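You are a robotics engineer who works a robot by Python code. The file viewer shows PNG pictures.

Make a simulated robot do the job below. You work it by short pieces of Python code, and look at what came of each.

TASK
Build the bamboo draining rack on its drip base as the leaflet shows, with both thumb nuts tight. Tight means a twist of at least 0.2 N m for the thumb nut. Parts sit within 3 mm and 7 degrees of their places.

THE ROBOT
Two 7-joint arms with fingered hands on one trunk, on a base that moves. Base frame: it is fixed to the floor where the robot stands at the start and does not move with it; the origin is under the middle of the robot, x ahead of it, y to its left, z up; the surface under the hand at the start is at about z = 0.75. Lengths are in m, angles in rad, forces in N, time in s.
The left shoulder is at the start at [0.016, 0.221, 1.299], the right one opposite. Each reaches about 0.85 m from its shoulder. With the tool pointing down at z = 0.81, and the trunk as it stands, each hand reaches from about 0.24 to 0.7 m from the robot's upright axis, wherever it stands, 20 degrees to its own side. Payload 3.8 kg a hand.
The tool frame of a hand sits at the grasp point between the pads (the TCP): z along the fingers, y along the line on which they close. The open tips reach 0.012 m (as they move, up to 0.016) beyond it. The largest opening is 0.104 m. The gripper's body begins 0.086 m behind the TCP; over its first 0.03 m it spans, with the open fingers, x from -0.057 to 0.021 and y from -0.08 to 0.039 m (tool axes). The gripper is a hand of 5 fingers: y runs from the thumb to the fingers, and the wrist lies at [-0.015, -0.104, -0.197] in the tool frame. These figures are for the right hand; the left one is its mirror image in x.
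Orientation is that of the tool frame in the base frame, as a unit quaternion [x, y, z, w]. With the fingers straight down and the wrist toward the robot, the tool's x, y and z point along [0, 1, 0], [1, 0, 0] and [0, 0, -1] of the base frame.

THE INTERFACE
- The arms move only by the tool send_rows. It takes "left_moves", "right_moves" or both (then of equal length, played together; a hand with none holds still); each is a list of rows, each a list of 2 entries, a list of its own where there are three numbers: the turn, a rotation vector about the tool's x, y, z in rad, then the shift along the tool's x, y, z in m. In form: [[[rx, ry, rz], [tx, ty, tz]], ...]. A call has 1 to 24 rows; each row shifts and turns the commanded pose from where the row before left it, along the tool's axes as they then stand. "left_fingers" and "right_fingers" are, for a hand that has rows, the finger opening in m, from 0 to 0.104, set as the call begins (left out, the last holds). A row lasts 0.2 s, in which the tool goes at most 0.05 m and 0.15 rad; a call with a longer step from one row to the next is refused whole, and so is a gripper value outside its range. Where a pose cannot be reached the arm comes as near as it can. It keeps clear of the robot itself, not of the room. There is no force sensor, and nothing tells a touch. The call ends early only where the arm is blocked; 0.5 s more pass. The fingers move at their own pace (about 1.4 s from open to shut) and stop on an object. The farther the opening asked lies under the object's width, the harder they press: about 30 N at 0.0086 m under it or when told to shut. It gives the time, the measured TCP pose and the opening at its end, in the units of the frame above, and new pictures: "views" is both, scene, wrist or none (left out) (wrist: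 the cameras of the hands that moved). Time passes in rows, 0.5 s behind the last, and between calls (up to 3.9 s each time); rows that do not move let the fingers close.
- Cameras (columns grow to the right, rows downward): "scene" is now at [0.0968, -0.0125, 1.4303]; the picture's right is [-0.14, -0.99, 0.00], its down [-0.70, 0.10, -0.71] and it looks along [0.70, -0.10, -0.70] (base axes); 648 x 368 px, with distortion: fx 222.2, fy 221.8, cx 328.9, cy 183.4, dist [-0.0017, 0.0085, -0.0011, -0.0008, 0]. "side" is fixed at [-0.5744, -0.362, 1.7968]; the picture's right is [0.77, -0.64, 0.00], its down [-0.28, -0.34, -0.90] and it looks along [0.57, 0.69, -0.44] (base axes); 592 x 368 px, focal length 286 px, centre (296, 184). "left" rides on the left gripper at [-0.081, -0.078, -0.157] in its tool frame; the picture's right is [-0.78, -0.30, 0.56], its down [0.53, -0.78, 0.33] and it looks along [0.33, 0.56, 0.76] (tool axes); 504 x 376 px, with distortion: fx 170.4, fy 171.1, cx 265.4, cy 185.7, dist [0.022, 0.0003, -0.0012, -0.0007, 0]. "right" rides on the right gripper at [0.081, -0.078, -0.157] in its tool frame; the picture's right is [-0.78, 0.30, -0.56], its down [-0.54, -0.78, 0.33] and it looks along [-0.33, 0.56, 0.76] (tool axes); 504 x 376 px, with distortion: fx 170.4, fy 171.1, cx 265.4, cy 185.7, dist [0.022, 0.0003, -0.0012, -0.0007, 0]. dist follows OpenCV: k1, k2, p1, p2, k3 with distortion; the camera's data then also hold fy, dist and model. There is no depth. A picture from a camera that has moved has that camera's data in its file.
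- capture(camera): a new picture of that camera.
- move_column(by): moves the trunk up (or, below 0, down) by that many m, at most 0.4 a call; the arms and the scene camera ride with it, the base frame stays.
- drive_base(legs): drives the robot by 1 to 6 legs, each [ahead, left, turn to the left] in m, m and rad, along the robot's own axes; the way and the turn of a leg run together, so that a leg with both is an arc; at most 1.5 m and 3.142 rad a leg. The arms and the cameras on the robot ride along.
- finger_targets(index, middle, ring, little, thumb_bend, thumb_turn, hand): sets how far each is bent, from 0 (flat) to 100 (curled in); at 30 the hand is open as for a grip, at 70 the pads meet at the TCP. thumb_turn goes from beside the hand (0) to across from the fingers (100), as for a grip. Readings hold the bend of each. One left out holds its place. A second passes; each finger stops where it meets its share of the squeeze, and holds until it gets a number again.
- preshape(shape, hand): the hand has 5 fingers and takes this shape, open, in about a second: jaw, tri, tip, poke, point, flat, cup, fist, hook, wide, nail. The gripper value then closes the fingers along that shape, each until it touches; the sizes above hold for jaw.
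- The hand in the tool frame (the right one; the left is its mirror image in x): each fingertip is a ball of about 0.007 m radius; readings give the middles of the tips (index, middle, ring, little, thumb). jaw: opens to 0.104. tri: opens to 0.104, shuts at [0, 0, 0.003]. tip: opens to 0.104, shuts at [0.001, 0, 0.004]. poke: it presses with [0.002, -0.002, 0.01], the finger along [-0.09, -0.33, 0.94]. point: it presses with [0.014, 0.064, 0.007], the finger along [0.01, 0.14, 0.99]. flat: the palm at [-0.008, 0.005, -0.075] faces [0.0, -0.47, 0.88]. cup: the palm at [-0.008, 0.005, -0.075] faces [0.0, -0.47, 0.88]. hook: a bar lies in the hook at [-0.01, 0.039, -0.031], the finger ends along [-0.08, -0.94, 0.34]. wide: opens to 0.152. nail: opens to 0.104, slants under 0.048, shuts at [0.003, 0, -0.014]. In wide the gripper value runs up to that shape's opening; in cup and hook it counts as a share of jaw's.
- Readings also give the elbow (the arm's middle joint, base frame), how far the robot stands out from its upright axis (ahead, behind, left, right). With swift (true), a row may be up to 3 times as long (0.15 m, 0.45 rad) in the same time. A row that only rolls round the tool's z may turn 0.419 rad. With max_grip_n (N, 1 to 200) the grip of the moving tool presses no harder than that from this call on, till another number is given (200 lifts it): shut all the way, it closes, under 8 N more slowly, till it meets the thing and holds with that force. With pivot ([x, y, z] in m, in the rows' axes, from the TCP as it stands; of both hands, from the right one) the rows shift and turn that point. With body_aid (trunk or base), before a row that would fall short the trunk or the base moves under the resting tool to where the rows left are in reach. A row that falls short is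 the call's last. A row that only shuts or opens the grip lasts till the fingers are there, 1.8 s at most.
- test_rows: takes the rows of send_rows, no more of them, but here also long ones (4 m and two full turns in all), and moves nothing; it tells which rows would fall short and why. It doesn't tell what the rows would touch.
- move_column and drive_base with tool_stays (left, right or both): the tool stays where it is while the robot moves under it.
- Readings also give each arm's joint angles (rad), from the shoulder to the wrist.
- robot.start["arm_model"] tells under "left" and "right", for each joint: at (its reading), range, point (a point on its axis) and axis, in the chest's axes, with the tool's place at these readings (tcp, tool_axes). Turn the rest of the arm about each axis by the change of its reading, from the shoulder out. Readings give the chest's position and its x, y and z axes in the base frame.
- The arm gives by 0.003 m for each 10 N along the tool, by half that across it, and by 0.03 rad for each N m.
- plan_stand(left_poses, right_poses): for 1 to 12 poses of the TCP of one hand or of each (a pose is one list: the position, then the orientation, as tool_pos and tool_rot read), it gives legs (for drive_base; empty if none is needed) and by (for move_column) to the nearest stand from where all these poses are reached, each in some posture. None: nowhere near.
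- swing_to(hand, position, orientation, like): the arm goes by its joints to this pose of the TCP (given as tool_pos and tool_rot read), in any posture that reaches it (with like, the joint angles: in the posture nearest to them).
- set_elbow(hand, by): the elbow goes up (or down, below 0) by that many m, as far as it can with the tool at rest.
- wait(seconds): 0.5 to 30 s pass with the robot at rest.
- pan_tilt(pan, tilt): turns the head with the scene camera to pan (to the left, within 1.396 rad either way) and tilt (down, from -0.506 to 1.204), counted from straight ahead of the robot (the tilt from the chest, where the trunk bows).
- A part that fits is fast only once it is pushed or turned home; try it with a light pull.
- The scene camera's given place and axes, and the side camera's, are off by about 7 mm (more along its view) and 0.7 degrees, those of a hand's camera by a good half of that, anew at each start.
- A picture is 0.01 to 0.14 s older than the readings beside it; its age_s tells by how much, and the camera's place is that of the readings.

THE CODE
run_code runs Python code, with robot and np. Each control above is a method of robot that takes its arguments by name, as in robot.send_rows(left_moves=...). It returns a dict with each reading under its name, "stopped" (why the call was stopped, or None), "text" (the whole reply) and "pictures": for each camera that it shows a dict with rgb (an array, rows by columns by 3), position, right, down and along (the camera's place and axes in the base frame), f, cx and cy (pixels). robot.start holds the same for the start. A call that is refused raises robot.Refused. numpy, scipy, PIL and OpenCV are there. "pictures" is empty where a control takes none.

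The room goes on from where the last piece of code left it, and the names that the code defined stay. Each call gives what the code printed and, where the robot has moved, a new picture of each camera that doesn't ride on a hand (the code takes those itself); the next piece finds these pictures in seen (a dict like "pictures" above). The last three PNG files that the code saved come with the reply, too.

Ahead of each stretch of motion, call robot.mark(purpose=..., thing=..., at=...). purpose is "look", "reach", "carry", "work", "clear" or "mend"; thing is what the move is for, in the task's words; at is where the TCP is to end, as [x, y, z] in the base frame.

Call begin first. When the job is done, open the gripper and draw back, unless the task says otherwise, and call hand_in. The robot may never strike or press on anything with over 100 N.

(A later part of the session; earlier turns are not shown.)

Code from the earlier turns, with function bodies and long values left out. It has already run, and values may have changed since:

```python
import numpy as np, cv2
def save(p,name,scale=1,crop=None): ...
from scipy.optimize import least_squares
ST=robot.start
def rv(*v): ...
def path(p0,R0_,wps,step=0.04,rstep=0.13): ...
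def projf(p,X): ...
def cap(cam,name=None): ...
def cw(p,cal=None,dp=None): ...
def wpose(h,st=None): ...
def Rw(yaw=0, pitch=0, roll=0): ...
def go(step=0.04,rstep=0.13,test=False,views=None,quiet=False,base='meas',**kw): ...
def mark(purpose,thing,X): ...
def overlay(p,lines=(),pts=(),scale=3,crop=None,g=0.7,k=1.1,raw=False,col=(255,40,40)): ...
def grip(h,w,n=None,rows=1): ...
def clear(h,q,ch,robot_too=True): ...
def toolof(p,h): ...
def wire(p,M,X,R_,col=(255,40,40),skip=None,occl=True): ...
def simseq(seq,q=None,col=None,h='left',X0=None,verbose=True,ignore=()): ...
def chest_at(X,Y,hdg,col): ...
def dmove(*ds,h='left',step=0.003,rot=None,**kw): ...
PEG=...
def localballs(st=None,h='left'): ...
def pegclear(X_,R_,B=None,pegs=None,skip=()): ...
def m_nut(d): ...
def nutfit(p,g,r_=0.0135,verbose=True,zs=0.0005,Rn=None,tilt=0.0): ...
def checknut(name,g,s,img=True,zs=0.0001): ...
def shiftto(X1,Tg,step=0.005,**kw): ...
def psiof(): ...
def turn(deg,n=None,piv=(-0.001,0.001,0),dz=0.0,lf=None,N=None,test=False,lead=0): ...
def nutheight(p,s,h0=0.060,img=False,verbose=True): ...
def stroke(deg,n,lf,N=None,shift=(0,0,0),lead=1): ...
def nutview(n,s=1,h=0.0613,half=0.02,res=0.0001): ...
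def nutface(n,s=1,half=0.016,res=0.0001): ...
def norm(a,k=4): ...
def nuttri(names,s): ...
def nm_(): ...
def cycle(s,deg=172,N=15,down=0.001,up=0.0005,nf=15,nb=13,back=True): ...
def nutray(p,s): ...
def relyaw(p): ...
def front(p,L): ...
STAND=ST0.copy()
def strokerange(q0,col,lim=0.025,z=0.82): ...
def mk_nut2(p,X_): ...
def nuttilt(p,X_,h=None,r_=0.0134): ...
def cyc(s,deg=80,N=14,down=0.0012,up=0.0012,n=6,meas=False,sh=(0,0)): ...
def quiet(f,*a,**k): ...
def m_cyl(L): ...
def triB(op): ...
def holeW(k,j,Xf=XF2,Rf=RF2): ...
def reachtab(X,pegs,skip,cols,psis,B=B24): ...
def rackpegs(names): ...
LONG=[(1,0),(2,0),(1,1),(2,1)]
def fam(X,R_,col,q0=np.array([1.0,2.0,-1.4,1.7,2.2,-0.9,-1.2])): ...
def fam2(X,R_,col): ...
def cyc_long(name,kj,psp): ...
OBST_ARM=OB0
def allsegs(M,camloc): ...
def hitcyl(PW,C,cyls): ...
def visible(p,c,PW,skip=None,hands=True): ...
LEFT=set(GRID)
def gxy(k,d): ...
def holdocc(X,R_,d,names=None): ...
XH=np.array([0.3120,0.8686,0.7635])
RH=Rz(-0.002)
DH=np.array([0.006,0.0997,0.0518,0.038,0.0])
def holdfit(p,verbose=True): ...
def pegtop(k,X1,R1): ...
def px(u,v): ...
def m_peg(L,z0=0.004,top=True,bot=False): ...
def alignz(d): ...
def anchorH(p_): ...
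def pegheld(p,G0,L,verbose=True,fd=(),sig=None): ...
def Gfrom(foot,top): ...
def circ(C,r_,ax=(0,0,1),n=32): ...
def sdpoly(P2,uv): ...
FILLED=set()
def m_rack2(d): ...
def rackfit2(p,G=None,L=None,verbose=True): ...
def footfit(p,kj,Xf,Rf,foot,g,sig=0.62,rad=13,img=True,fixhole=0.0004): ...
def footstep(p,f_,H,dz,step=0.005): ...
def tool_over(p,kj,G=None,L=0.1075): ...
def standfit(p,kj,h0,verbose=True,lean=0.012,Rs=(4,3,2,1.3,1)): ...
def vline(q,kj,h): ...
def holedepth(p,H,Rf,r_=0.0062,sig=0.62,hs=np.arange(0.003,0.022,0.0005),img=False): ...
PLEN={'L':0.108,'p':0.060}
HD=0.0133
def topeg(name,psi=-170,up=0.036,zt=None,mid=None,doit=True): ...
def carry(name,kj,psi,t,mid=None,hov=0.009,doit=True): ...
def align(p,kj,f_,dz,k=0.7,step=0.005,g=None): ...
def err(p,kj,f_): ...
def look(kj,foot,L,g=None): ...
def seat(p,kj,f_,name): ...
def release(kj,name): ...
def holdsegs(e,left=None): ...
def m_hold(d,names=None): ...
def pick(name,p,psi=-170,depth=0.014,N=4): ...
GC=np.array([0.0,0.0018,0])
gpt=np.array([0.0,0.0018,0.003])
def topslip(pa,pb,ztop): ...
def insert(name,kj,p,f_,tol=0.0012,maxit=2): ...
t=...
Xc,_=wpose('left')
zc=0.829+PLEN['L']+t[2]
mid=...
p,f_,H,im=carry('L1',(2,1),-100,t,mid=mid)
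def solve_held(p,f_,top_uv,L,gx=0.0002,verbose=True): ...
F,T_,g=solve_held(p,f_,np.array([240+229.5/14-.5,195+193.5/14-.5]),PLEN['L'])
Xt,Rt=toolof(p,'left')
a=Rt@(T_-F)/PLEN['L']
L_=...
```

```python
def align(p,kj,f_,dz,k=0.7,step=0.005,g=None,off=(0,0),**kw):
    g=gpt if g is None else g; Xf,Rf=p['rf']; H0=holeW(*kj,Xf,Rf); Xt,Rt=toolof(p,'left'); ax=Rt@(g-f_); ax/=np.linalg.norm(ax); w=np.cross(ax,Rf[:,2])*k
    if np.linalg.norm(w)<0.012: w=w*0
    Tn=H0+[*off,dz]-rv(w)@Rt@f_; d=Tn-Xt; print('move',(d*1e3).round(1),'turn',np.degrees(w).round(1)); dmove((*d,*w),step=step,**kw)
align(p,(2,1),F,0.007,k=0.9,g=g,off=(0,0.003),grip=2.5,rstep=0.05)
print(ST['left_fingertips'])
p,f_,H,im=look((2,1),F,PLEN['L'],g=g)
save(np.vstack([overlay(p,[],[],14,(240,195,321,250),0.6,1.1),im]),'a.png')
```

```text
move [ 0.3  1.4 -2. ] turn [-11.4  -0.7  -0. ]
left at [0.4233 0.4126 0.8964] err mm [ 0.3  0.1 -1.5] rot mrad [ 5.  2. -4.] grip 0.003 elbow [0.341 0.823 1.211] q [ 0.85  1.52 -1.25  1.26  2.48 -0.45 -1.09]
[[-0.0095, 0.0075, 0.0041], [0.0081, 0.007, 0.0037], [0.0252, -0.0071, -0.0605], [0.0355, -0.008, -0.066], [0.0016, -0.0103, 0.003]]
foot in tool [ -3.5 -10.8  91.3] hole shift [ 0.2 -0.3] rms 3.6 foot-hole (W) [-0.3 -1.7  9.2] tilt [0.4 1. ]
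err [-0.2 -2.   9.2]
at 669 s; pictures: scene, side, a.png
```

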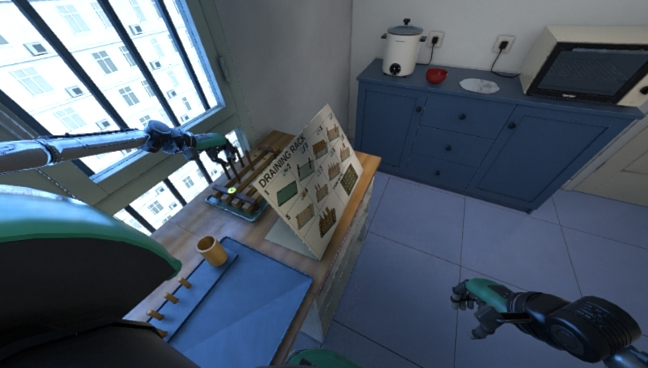

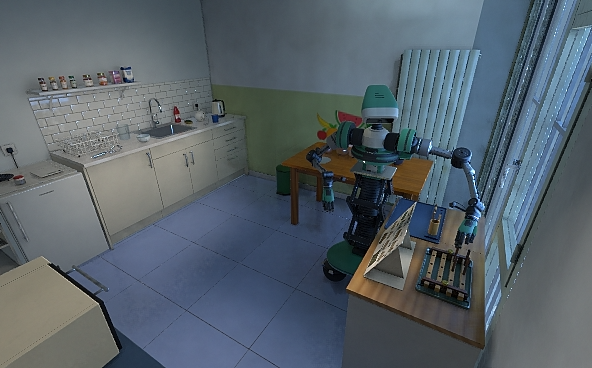

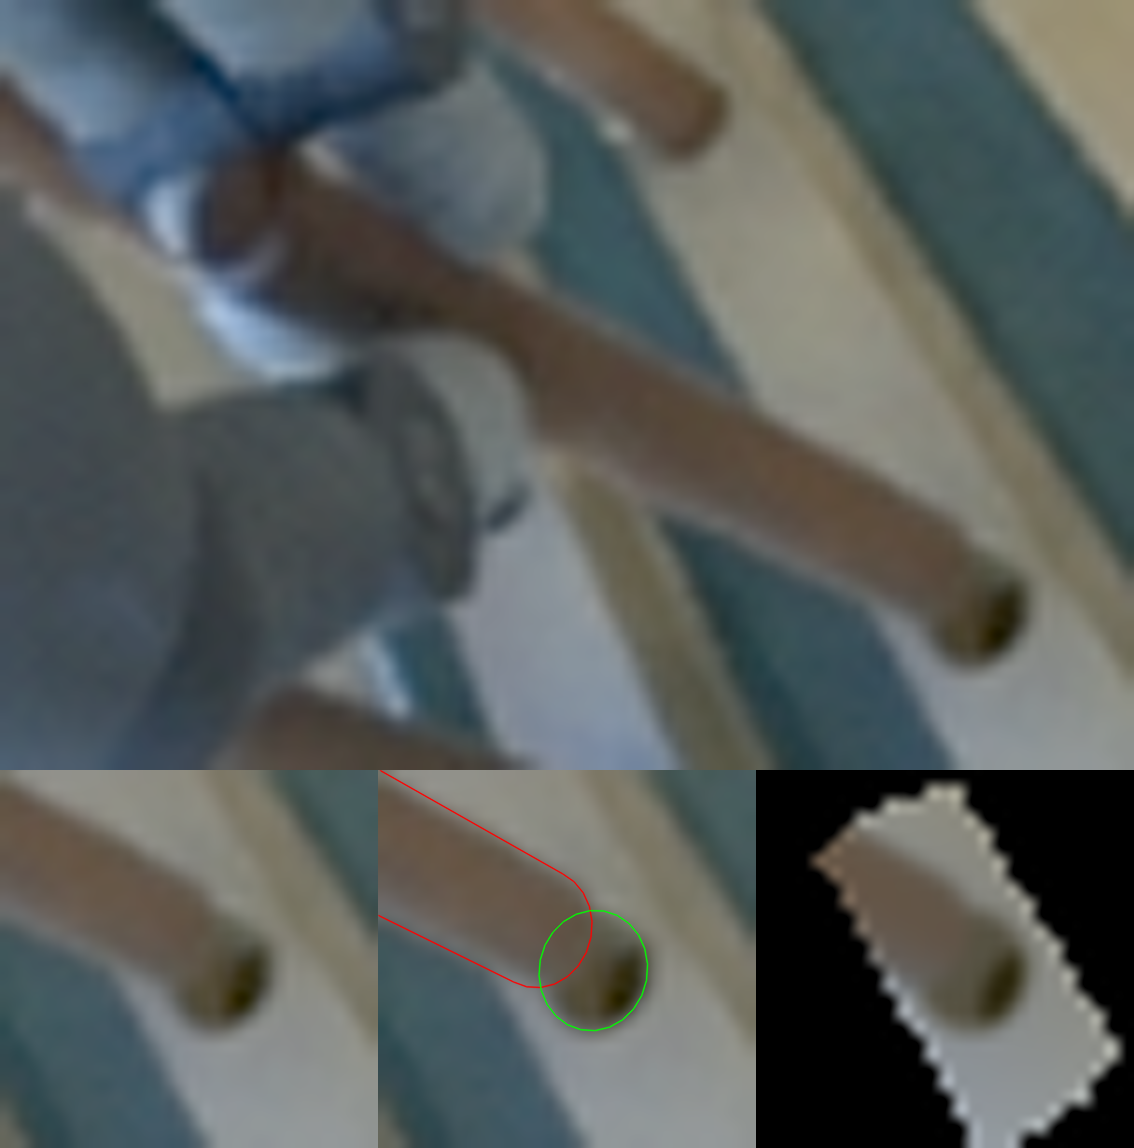

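```python
F,T_,g=solve_held(p,f_,np.array([240+243.5/14-.5,195+212.5/14-.5]),PLEN['L'])
g0=gpt.copy(); gpt=g.copy()
e=err(p,(2,1),F); print(e*1e3); dmove((-e[0],-e[1],0.004-e[2]),step=0.004)
p,f_,H,im=look((2,1),F,PLEN['L']); print(ST['left_fingertips'],ST['left_grip_width'])
save(np.vstack([overlay(p,[],[],14,(240,195,321,250),0.6,1.1),im]),'a.png')
```

```text
foot [ -2.9 -10.3  93.3] grip [0.2 4.2 3. ] top [  0.8   6.8 -13.3] res [ 0.  0. -0. -0. -0.]
[ 0.3819 -3.0508  7.3596]
left at [0.4239 0.4159 0.8927] err mm [ 1.3  0.3 -1.8] rot mrad [ 1.  3. -0.] grip 0.0043 elbow [0.34  0.823 1.211] q [ 0.83  1.52 -1.26  1.26  2.51 -0.44 -1.12]
foot in tool [  0.4 -12.1  93.3] hole shift [ 0.2 -0.1] rms 3.8 foot-hole (W) [3.4 1.9 2.3] tilt [-2.  1.]
err [3.6 1.9 2.3]
[[-0.0095, 0.0075, 0.0041], [0.0081, 0.007, 0.0037], [0.0242, -0.0073, -0.057], [0.0376, -0.0076, -0.0641], [0.0002, -0.0118, 0.0017]] 0.0043
at 670 s; pictures: scene, side, a.png
```

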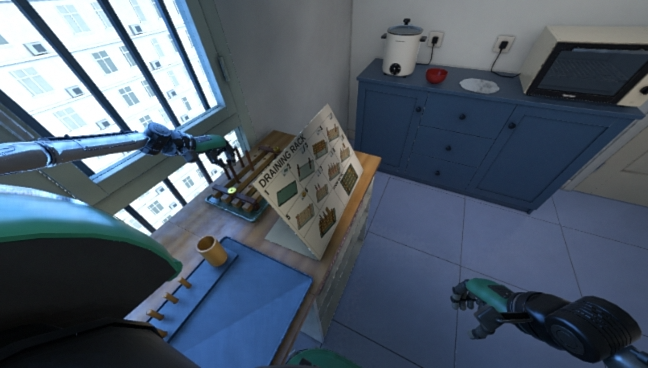

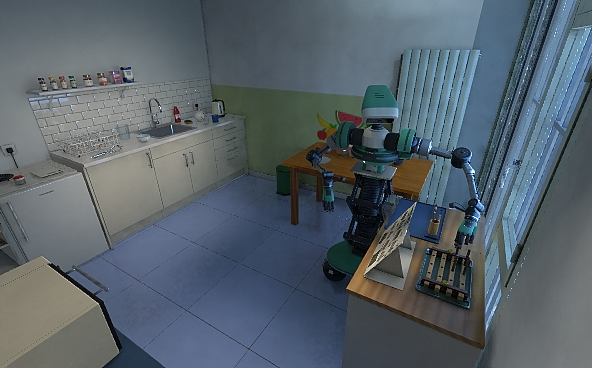

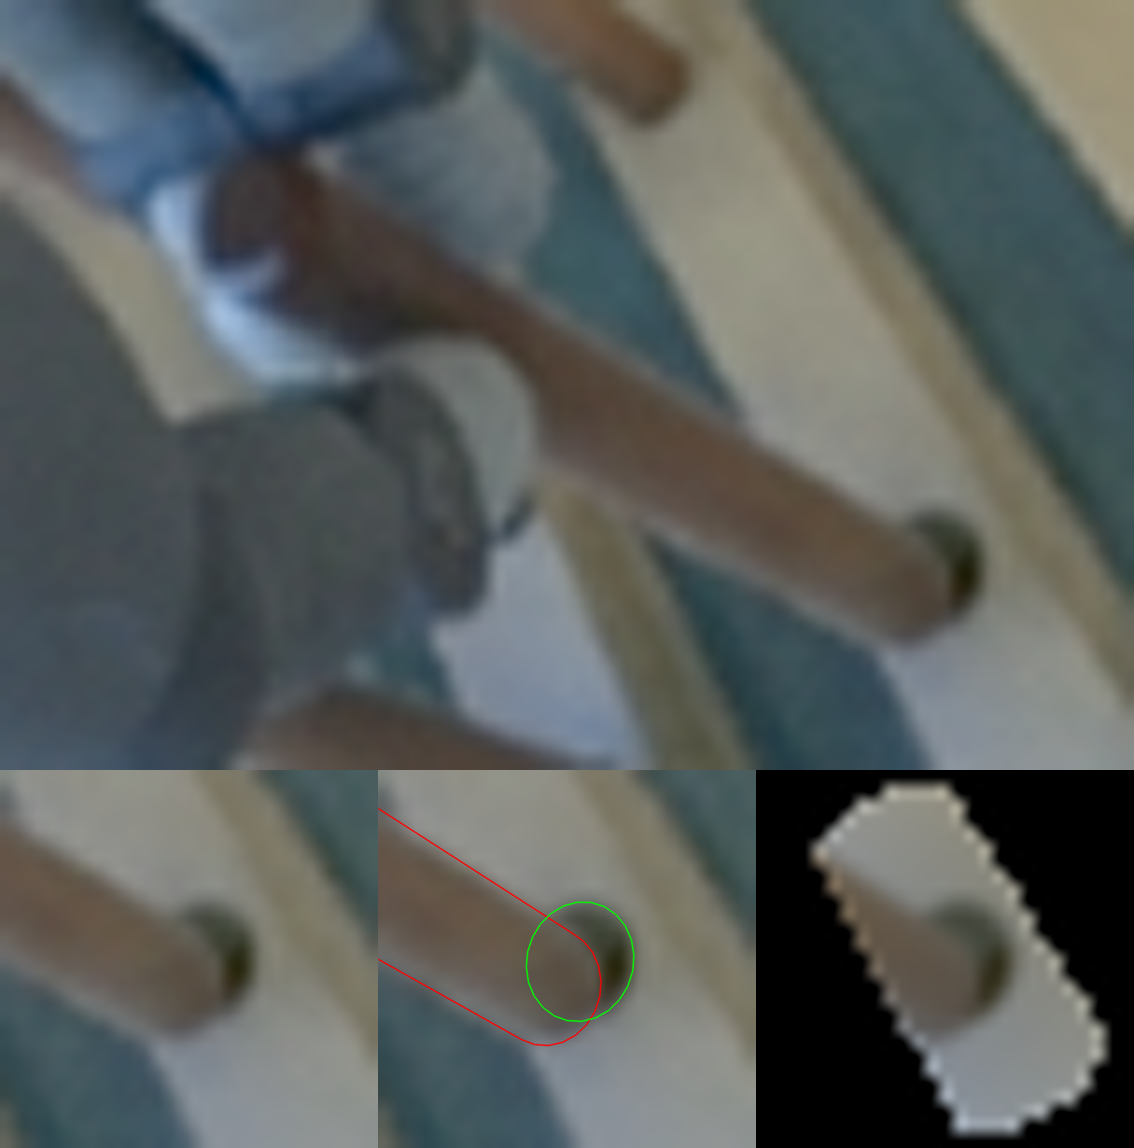

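```python
e=err(p,(2,1),f_); dmove((-e[0]*0.7,-e[1]*0.7,0.0015),step=0.004,lf=0.0,grip=3,hold=3)
p,f_,H,im=look((2,1),f_,PLEN['L']); print(ST['left_fingertips'],ST['left_grip_width'])
save(np.vstack([overlay(p,[],[],14,(240,195,321,250),0.6,1.1),im]),'a.png')
```

```text
left at [0.4218 0.414  0.8931] err mm [ 1.7 -0.3 -2.9] rot mrad [0. 0. 0.] grip 0.0029 elbow [0.342 0.823 1.211] q [ 0.84  1.52 -1.25  1.26  2.49 -0.44 -1.1 ]
foot in tool [ -2.  -12.6  93.3] hole shift [-0.  -0.1] rms 3.3 foot-hole (W) [0.1 0.7 3.9] tilt [-0.7  0.4]
err [0.1 0.6 3.9]
[[-0.0091, 0.0072, 0.0041], [0.0081, 0.007, 0.0037], [0.0245, -0.0061, -0.0599], [0.036, -0.0083, -0.0658], [-0.0001, -0.0097, 0.0015]] 0.0029
at 671 s; pictures: scene, side, a.png
```

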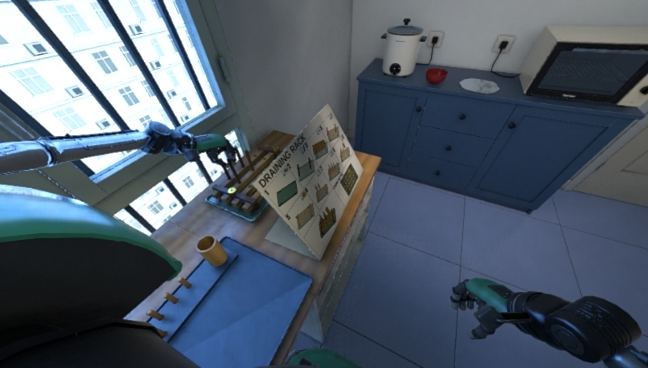

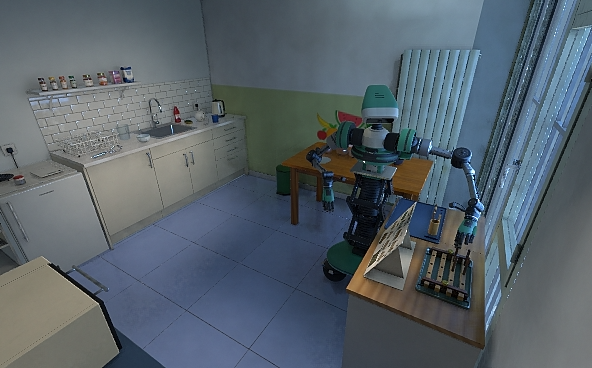

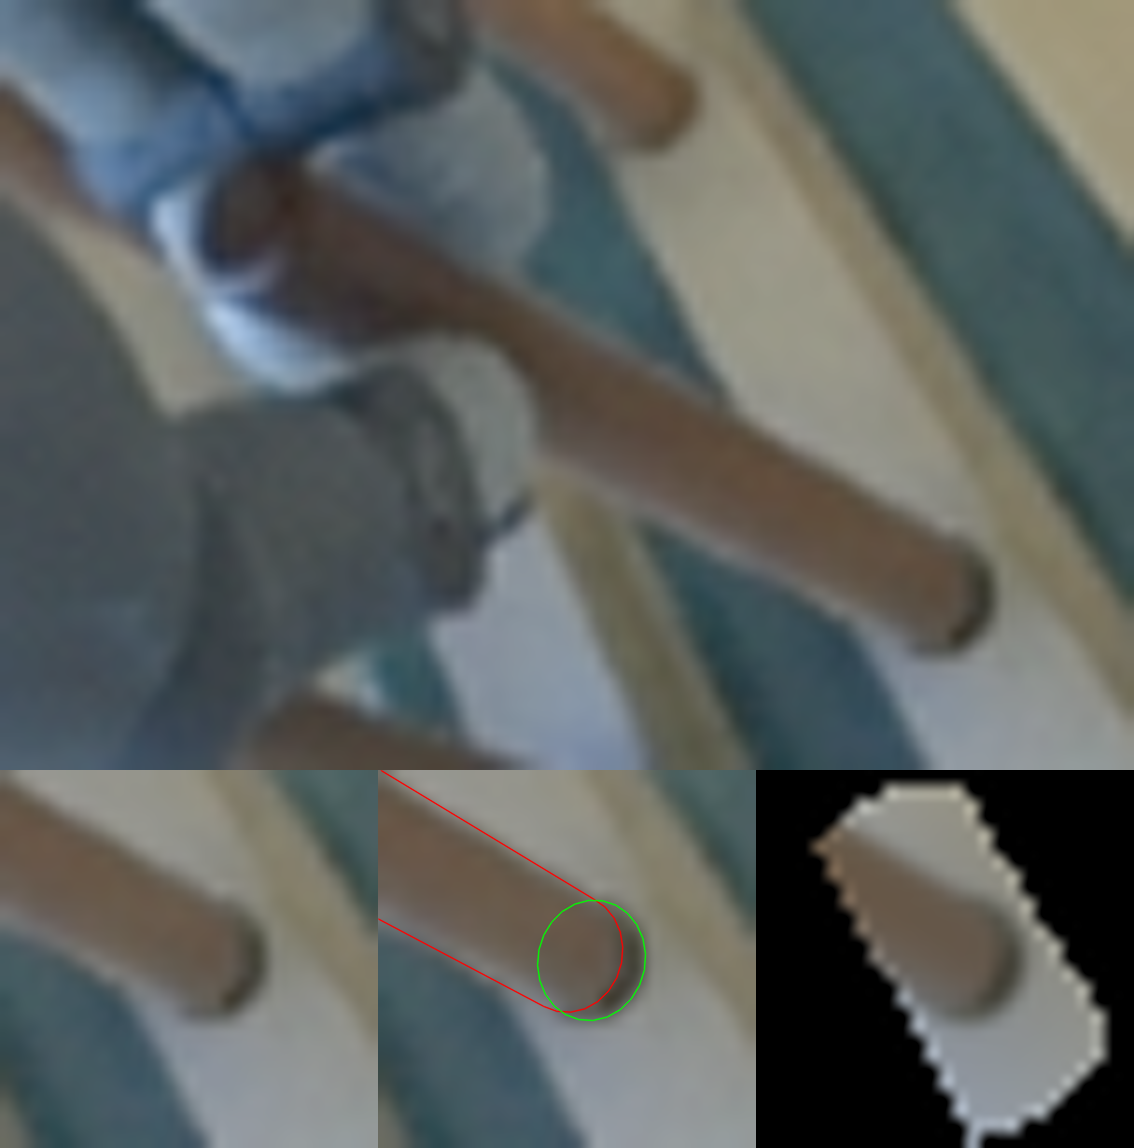

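```python
def seat(p,kj,f_,name):
    thing='long peg' if name[0]=='L' else 'short peg'; Xf,Rf=p['rf']; Xt,Rt=toolof(p,'left'); H0=holeW(*kj,Xf,Rf); fz=-(Rt@f_)[2]
    d=H0+[0,0,fz-HD-0.0025]-(Rt@gpt)*[1,1,0]-Xt; d[:2]*=0.6; mark('work',thing,wpose('left')[0]+d); dmove(tuple(d),step=0.004)
    q=cap('left',nm_()); o=tool_over(q,kj,Gfrom(f_,gpt),PLEN[name[0]]); print('tool over hole',(o*1e3).round(1),'bottom at',round((fz-HD)*1e3,1))
    return q,np.hstack([overlay(x,vline(x,kj,PLEN[name[0]]-HD),[],9,(240,190,321,250),0.6,1.1) for x in (p,q)])
ok,p,f_,im=insert('L1',(2,1),p,f_,maxit=0); print(ok,ST['left_fingertips'],ST['left_grip_width']); save(im,'a.png')
```

```text
e [0.1 0.6 3.9]
left at [0.4209 0.4135 0.8856] err mm [ 0.9 -0.4 -2. ] rot mrad [-1. -3.  0.] grip 0.0029 elbow [0.342 0.821 1.211] q [ 0.82  1.51 -1.25  1.25  2.52 -0.43 -1.13]
tool over hole [-2.   5.5 90.3] slip (-0.25, 0.99) entered 3.3
left at [0.4235 0.4126 0.8753] err mm [ 1.9 -0.7 -0.2] rot mrad [ 1.  3. -0.] grip 0.0048 elbow [0.337 0.817 1.2  ] q [ 0.8   1.48 -1.25  1.21  2.56 -0.44 -1.18]
tool over hole [ 1.   5.1 78.9] bottom at 80.7
slip (0.75, 0.98)
True [[-0.0091, 0.0072, 0.0041], [0.0098, 0.0064, 0.0032], [0.0245, -0.0061, -0.0599], [0.0367, -0.0066, -0.0674], [-0.0001, -0.0097, 0.0015]] 0.0048
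at 673 s; pictures: scene, side, a.png
```

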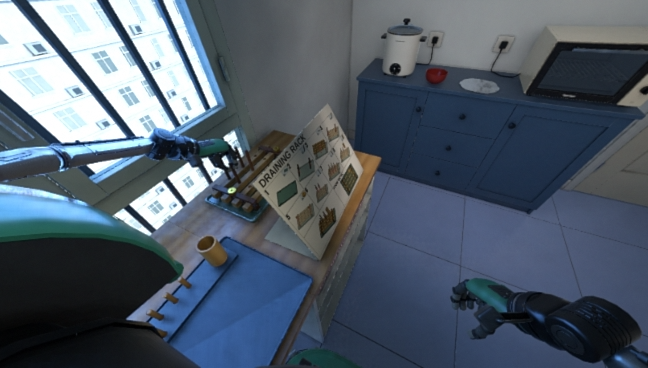

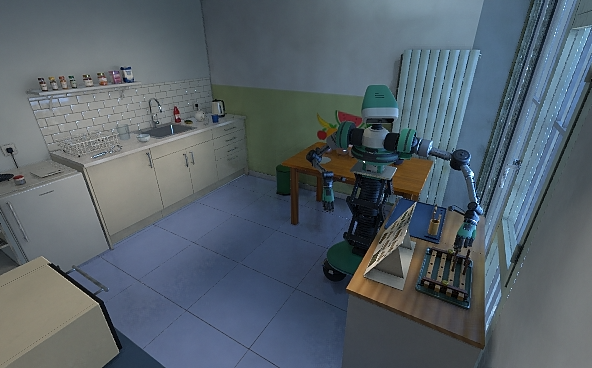

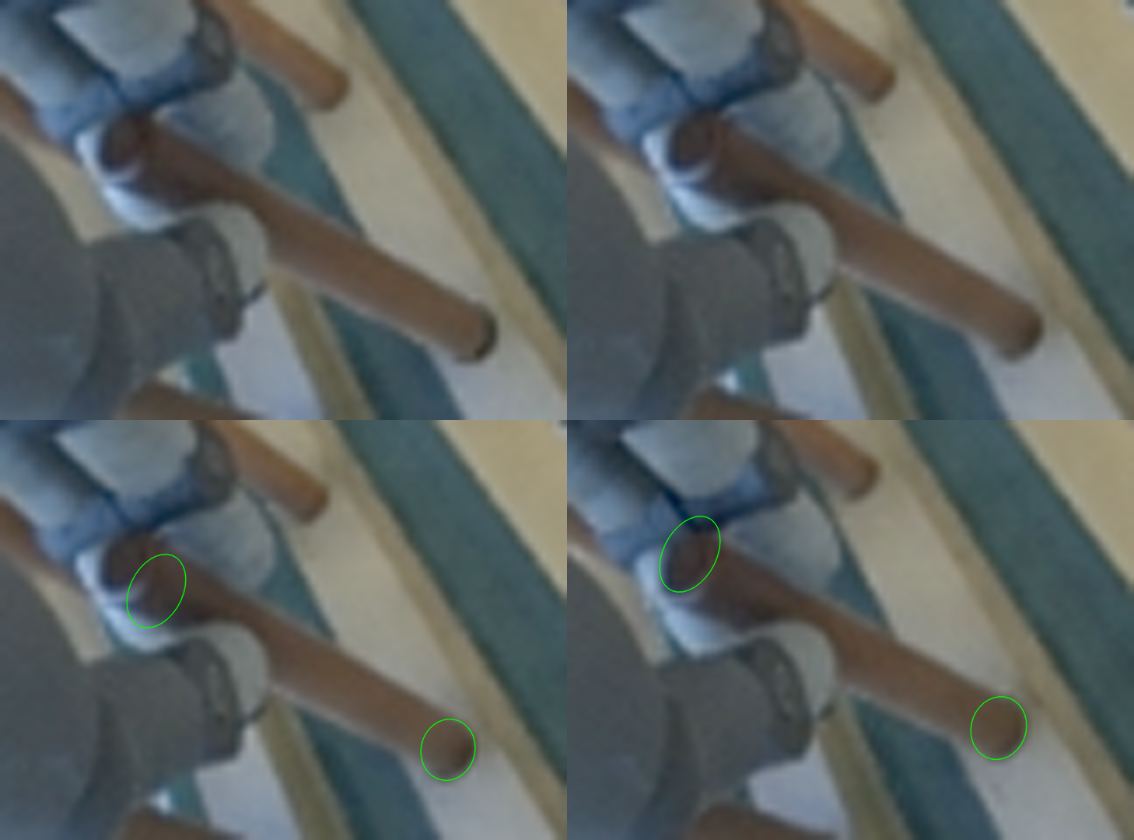

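```python
release((2,1),'L1'); gpt=g0.copy()
Xc,Rc_=wpose('left'); p_end=cap('left',nm_())
B22=triB(0.022)
ORDER=[('p1',(4,-1),-0.06),('p2',(4,0),-0.06),('p3',(3,1),-0.06),('p4',(4,1),-0.06),('p5',(2,-1),-0.17),('p6',(3,-1),-0.17),('p7',(3,0),-0.17)]
fl=set(FILLED); OB=dict(OBST_ARM); OBST_ARM.clear()
for nme,kj,col in ORDER:
    pg={str(k):(holeW(*k)[:2],0.0075,0.890 if k in LONG else 0.842) for k in fl}; h=holeW(*kj); row=[]
    for psi in range(-145,-60,10):
        R_=Rw(psi); X_=h+[0,0,0.048-HD-0.0025]-R_@GC; b=fam2(X_,R_,col)
        if b is None: continue
        row.append('%d: q4 %.2f peg %.0f arm %.0f'%(psi,b[0][3],pegclear(X_,R_,B22,pg)[0][0],clear('left',b[0],chest_at(*STAND,col))[0]*1e3))
    print(kj,' | '.join(row)); fl.add(kj)
OBST_ARM.update(OB)
save(overlay(p_end,sum([vline({'rf':p['rf']},kj,0.0947) for kj in FILLED],[]),[],6,(190,140,350,280),0.6,1.1),'a.png')
```

```text
left grip 0.0224 bend [62.0, 62.0, 95.0, 96.0, 62.0, 100.0] tips [[-9.4, 18.1, 3.8], [9.2, 18.3, 3.0], [25.6, -7.0, -55.9], [35.5, -7.9, -61.9], [0.3, -19.0, 3.1]]
(4, -1) -95: q4 0.50 peg 66 arm 48 | -85: q4 0.68 peg 66 arm 36 | -75: q4 0.77 peg 67 arm 26 | -65: q4 0.82 peg 68 arm 19
(4, 0) -135: q4 0.32 peg 32 arm 92 | -125: q4 0.68 peg 32 arm 98 | -115: q4 0.87 peg 30 arm 80 | -105: q4 1.01 peg 28 arm 63 | -95: q4 1.12 peg 29 arm 48 | -85: q4 1.20 peg 29 arm 36 | -75: q4 1.26 peg 28 arm 26 | -65: q4 1.29 peg 28 arm 19
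(3, 1) -145: q4 0.46 peg 9 arm 70 | -135: q4 0.73 peg 10 arm 80 | -125: q4 0.91 peg 4 arm 90 | -115: q4 1.05 peg -1 arm 103 | -105: q4 1.17 peg -4 arm 107 | -95: q4 1.27 peg -3 arm 94 | -85: q4 1.36 peg -4 arm 80 | -75: q4 1.42 peg -5 arm 70 | -65: q4 1.47 peg -8 arm 62
(4, 1) -145: q4 0.88 peg 14 arm 107 | -135: q4 1.03 peg 19 arm 107 | -125: q4 1.16 peg 24 arm 99 | -115: q4 1.27 peg 29 arm 80 | -105: q4 1.37 peg 28 arm 63 | -95: q4 1.45 peg 27 arm 49 | -85: q4 1.52 peg 24 arm 36 | -75: q4 1.57 peg 22 arm 27 | -65: q4 1.60 peg 20 arm 20
(2, -1) -95: q4 0.47 peg 24 arm 59 | -85: q4 0.70 peg 24 arm 70 | -75: q4 0.82 peg 26 arm 81 | -65: q4 0.90 peg 29 arm 86
(3, -1) -115: q4 0.41 peg 20 arm 43 | -105: q4 0.71 peg 24 arm 82 | -95: q4 0.87 peg 27 arm 86 | -85: q4 0.99 peg 24 arm 79 | -75: q4 1.07 peg 22 arm 69 | -65: q4 1.12 peg 20 arm 61
(3, 0) -145: q4 0.44 peg 5 arm 69 | -135: q4 0.73 peg 10 arm 77 | -125: q4 0.92 peg 4 arm 89 | -115: q4 1.07 peg -1 arm 102 | -105: q4 1.20 peg -4 arm 107 | -95: q4 1.30 peg -3 arm 93 | -85: q4 1.38 peg -4 arm 80 | -75: q4 1.44 peg -5 arm 69 | -65: q4 1.49 peg -8 arm 62
at 675 s; pictures: scene, side, a.png
```

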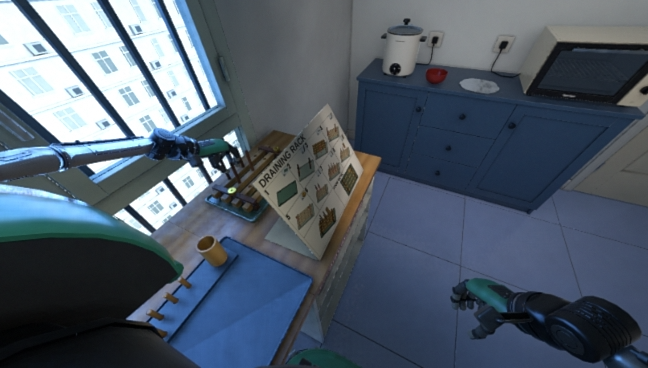

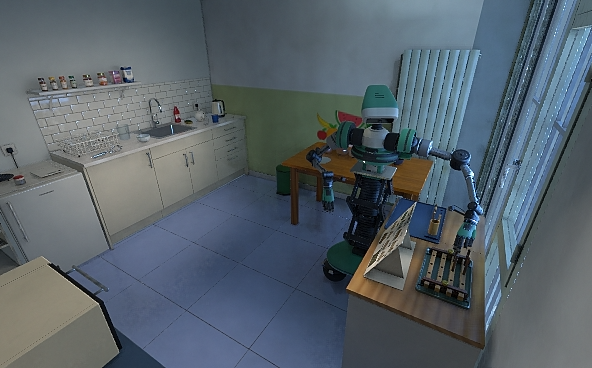

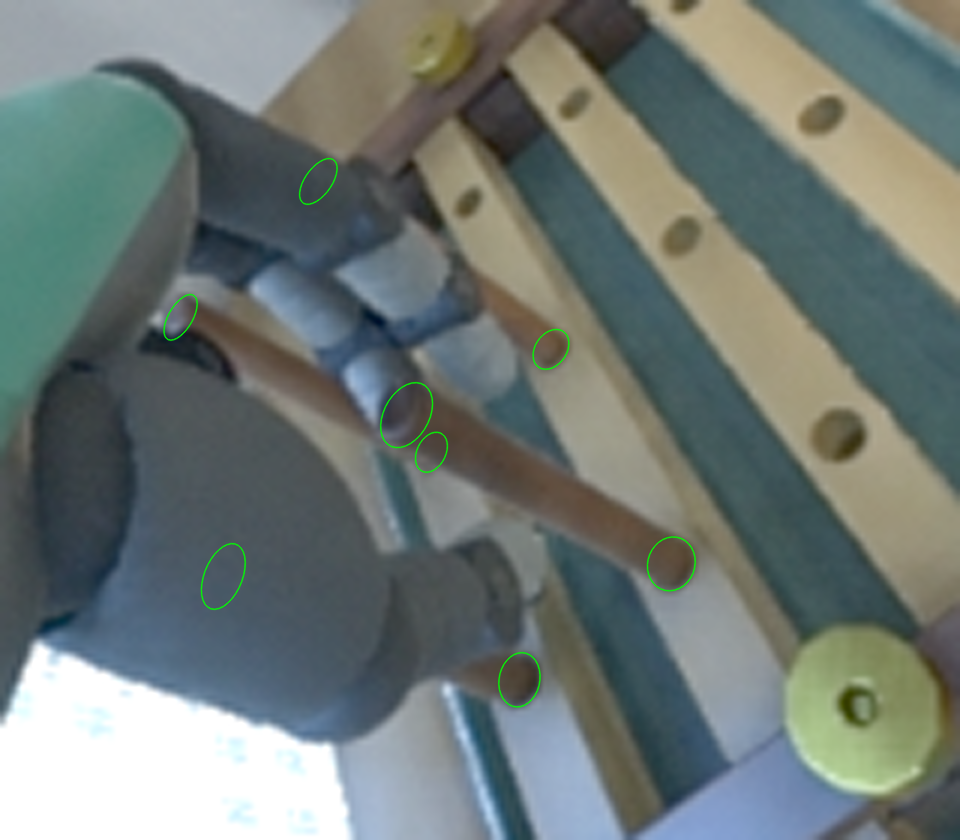

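```python
def allpegs(skip=()):
    pg={str(k):(holeW(*k)[:2],0.0075,0.891 if k in LONG else 0.843) for k in FILLED if k not in skip}; pg.update({k:PEG[k] for k in list(LEFT)+['cup'] if k in PEG and k not in skip}); return pg
def topeg(name,psi=-170,up=0.036,mid=None,doit=True,sh=(0,0,0),last=None):
    Xc,Rc_=wpose('left'); top=pegtop(name,XH,RH); Rp=Rw(psi); T=top-Rp@GC+[0,0,0.019]; thing='long peg' if name[0]=='L' else 'short peg'; ps0=psiof()
    wp=[(Xc+[0,0,up]+sh,Rc_,0.018)]+mid
    if T[1]>0.80: wp+=[((T[0]+0.003,T[1]-0.035,T[2]+0.014),Rw(psi+3))]
    else: wp+=[((T[0]+0.016,T[1]-0.018,T[2]+0.03),Rw(psi+4))]
    wp+=[(T,Rp,0.02)]
    OB=dict(OBST_ARM); OBST_ARM.clear(); OBST_ARM['cup']=OB['cup']; sim=simseq(wp,verbose=False); OBST_ARM.update(OB); print('sim',sim[1:],sim[0].round(2))
    B=localballs(); pth=path(Xc,Rc_,wp,0.01,0.05); n0=int(np.ceil(up/0.018))
    hc=min(pegclear(X_,Rr,B,allpegs((last,) if i<n0 else ()))[0] for i,(X_,Rr) in enumerate(path(Xc,Rc_,[w[:2] for w in wp],0.018,0.05))); print('hand clear',hc)
    if not doit: return wp
    if sim[2]>0.002 or sim[1][0]<0.015 or hc[0]<5 or not go(left=wp,test=True): return None
    mark('reach',thing,top-[0,0,0.013]); go(left=wp); return cap('left',nm_())
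def pick(name,p,psi=-170,depth=0.014,N=3.5,w=0.002):
    X1,R1=holdfit(p,False); top=pegtop(name,X1,R1); Rp=Rw(psi); T=top+[0,0,-depth]-Rp@GC
    Xt,Rt=toolof(p,'left'); Xc,Rc_=wpose('left'); Tn=Xc+T-Xt
    go(left=[(Tn+[0,0,depth+0.008],Rp,0.015),(Tn,Rp,0.011)])
    p0=cap('left',nm_()); X1,R1=holdfit(p0,False); top=pegtop(name,X1,R1); Xt,Rt=toolof(p0,'left'); t=Rt.T@(top-Xt); print('top in tool',(t*1e3).round(1))
    e=t[:2]-GC[:2]
    if np.abs(e).max()>0.0022:
        dmove(tuple(Rt@np.r_[e*0.85,0]),step=0.004); p0=cap('left',nm_()); X1,R1=holdfit(p0,False); top=pegtop(name,X1,R1); Xt,Rt=toolof(p0,'left'); t=Rt.T@(top-Xt); print('top in tool',(t*1e3).round(1))
    grip('left',w,N); p1=cap('left',nm_())
    im=np.hstack([overlay(q,wire(q,m_hold(DH,[name]),X1,R1),[],11,(235,185,315,245),0.5,1.2) for q in (p0,p1)])
    LEFT.discard(name); return t,p1,im
Xc,Rc_=wpose('left')
p=topeg('p1',psi=-172,up=0.038,sh=Rc_@[0,0.002,0]*[1,1,0],mid=[((0.405,0.49,0.915),Rw(-112)),((0.35,0.63,0.905),Rw(-135))],last=(2,1))
if p is not None:
    X1,R1=holdfit(p); save(overlay(p,wire(p,m_hold(DH),X1,R1),[],7,(230,165,380,285),0.55,1.2),'b.png')
```

```text
sim ((np.float64(0.04892759340394124), 'wrist-handle'), np.float64(2.576920620002337e-05)) [ 1.04  2.39 -2.3   1.92  2.44 -0.93 -2.77]
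hand clear (13.2, 'p1', 0)
TEST 20 rows: ['every row is in reach']
left at [0.2732 0.9705 0.8289] err mm [-2.8  1.5 -5.4] rot mrad [-9. -7.  3.] grip 0.0227 elbow [0.254 1.053 1.322] q [ 1.12  2.44 -2.32  1.92  2.35 -0.96 -2.73]
fit d [ 0.1 -0.1  0.2 -4.4 -2.8  2.1] dims [ 6.  99.7 51.8 38.   0. ] sd [0.1 0.1 0.2 2.4 2.5 0.7] n/med [(637, 0.13)]
at 679 s; pictures: scene, side, b.png
```

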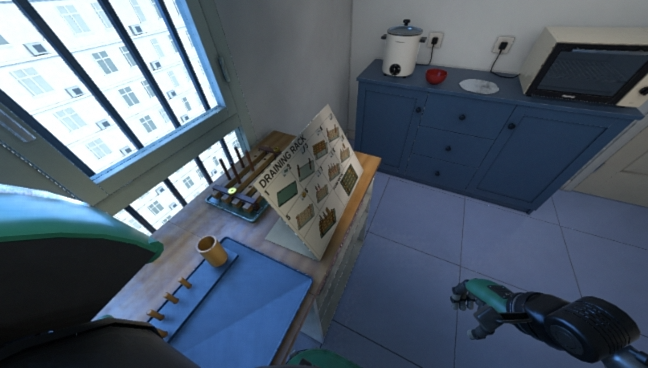

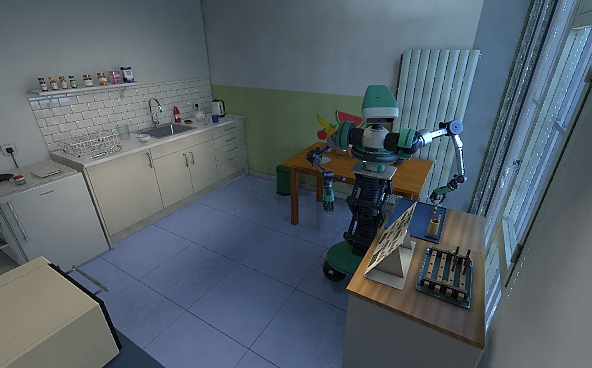

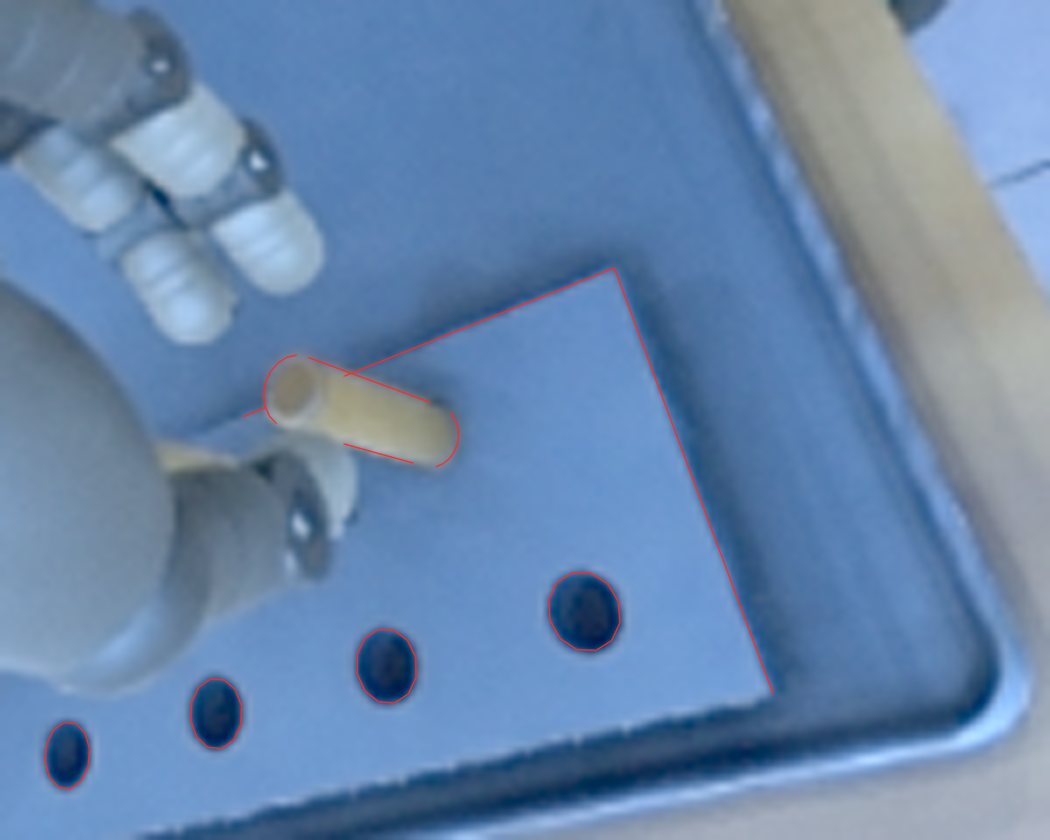

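```python
for k in('L1','L2','L3'): print(k,holedepth(p,X1+R1@np.r_[gxy(k,DH),0.0012],R1,0.0064))
t,p1,im=pick('p1',p,psi=-172,depth=0.012); save(im,'a.png')
```

```text
L1 (array([ 0.1013,  0.0162, 12.1712,  6.5433]), np.float64(5.773196088144706))
L2 (array([-0.0502, -0.0298,  7.0657,  6.4028]), np.float64(5.135134204530023))
L3 (array([-0.2622, -0.0507,  4.957 ,  6.3596]), np.float64(4.409136975309328))
left at [0.275  0.9672 0.8023] err mm [ 0.5 -0.4 -0.5] rot mrad [ 4. -2.  3.] grip 0.0227 elbow [0.265 1.047 1.302] q [ 1.19  2.37 -2.39  1.86  2.35 -0.93 -2.71]
top in tool [ -1.7   1.6 -12.1]
left grip 0.0075 bend [69.0, 70.0, 95.0, 96.0, 65.0, 100.0] tips [[-9.1, 8.2, 5.0], [7.9, 5.6, 3.0], [25.6, -7.0, -55.9], [35.5, -7.9, -61.9], [0.0, -13.7, 3.1]]
at 682 s; pictures: scene, side, a.png
```

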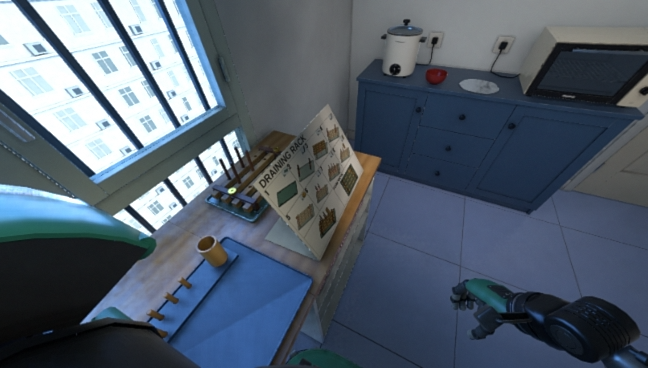

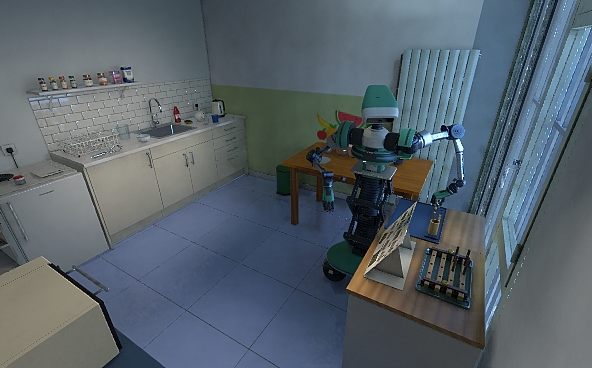

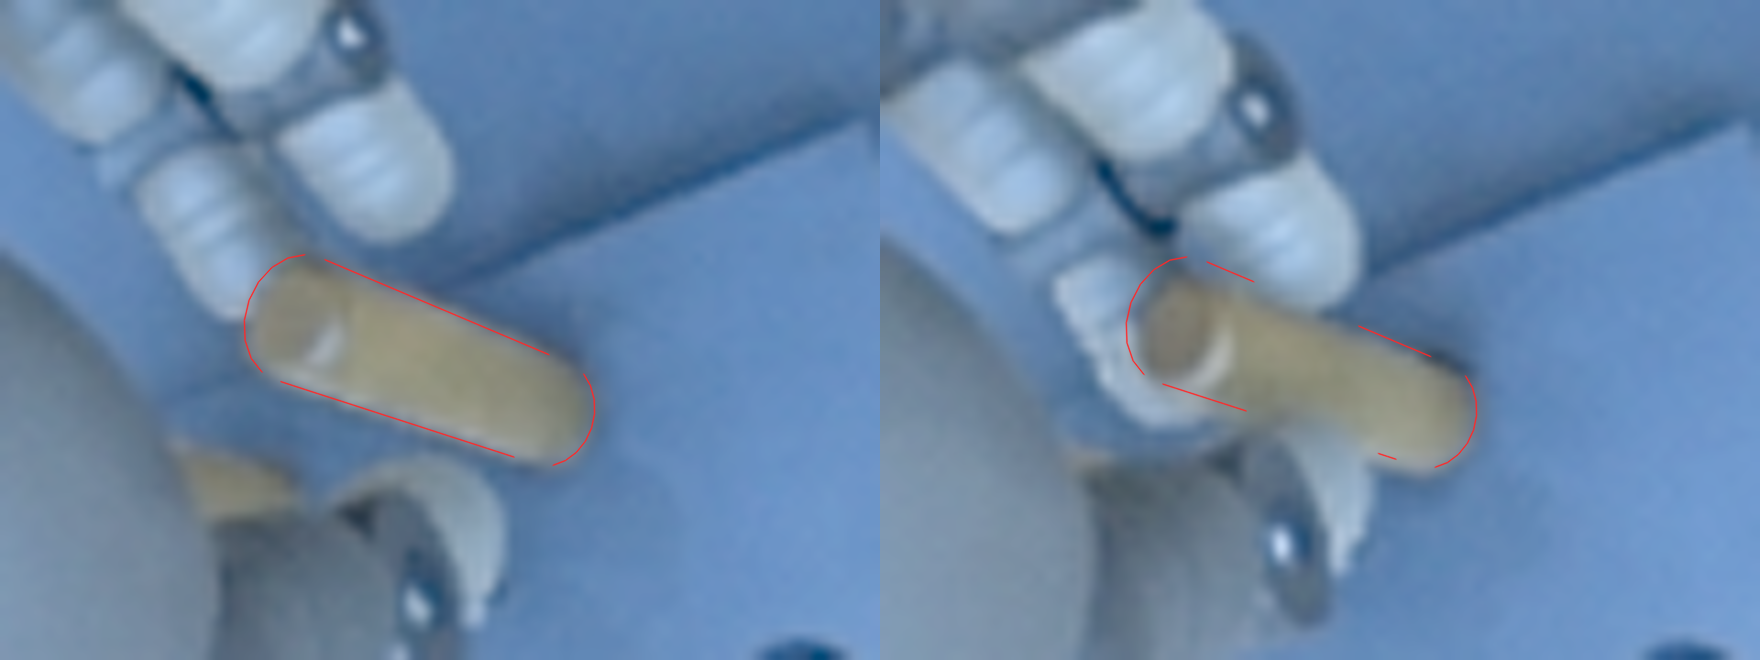

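```python
h=holeW(4,-1); mark('carry','short peg',h+[0,0,0.035])
dmove((0,0,0.008),(0,0,0.016),step=0.008)
p2=cap('left',nm_()); print(ST['left_fingertips'])
Xt,Rt=toolof(p2,'left'); L=PLEN['p']
L_=[(circ(Xt+Rt@[-0.001,0.0005,t[2]+L-0.0013],0.006),(0,255,0)),(circ(Xt+Rt@[-0.001,0.0005,t[2]+0.0013],0.006),(0,255,0))]
save(np.hstack([overlay(p2,L_,[],12,(240,190,315,245),0.5,1.2),overlay(p2,[],[],12,(240,190,315,245),0.5,1.2)]),'a.png')
```

```text
left at [0.2754 0.9677 0.8277] err mm [0.9 0.1 0.9] rot mrad [0. 0. 0.] grip 0.0057 elbow [0.257 1.049 1.319] q [ 1.12  2.43 -2.32  1.92  2.35 -0.97 -2.7 ]
[[-0.0083, 0.0083, 0.0041], [0.0083, 0.0066, 0.0038], [0.0258, -0.0056, -0.0603], [0.0376, -0.007, -0.0658], [0.0009, -0.0134, 0.0029]]
at 683 s; pictures: scene, side, a.png
```

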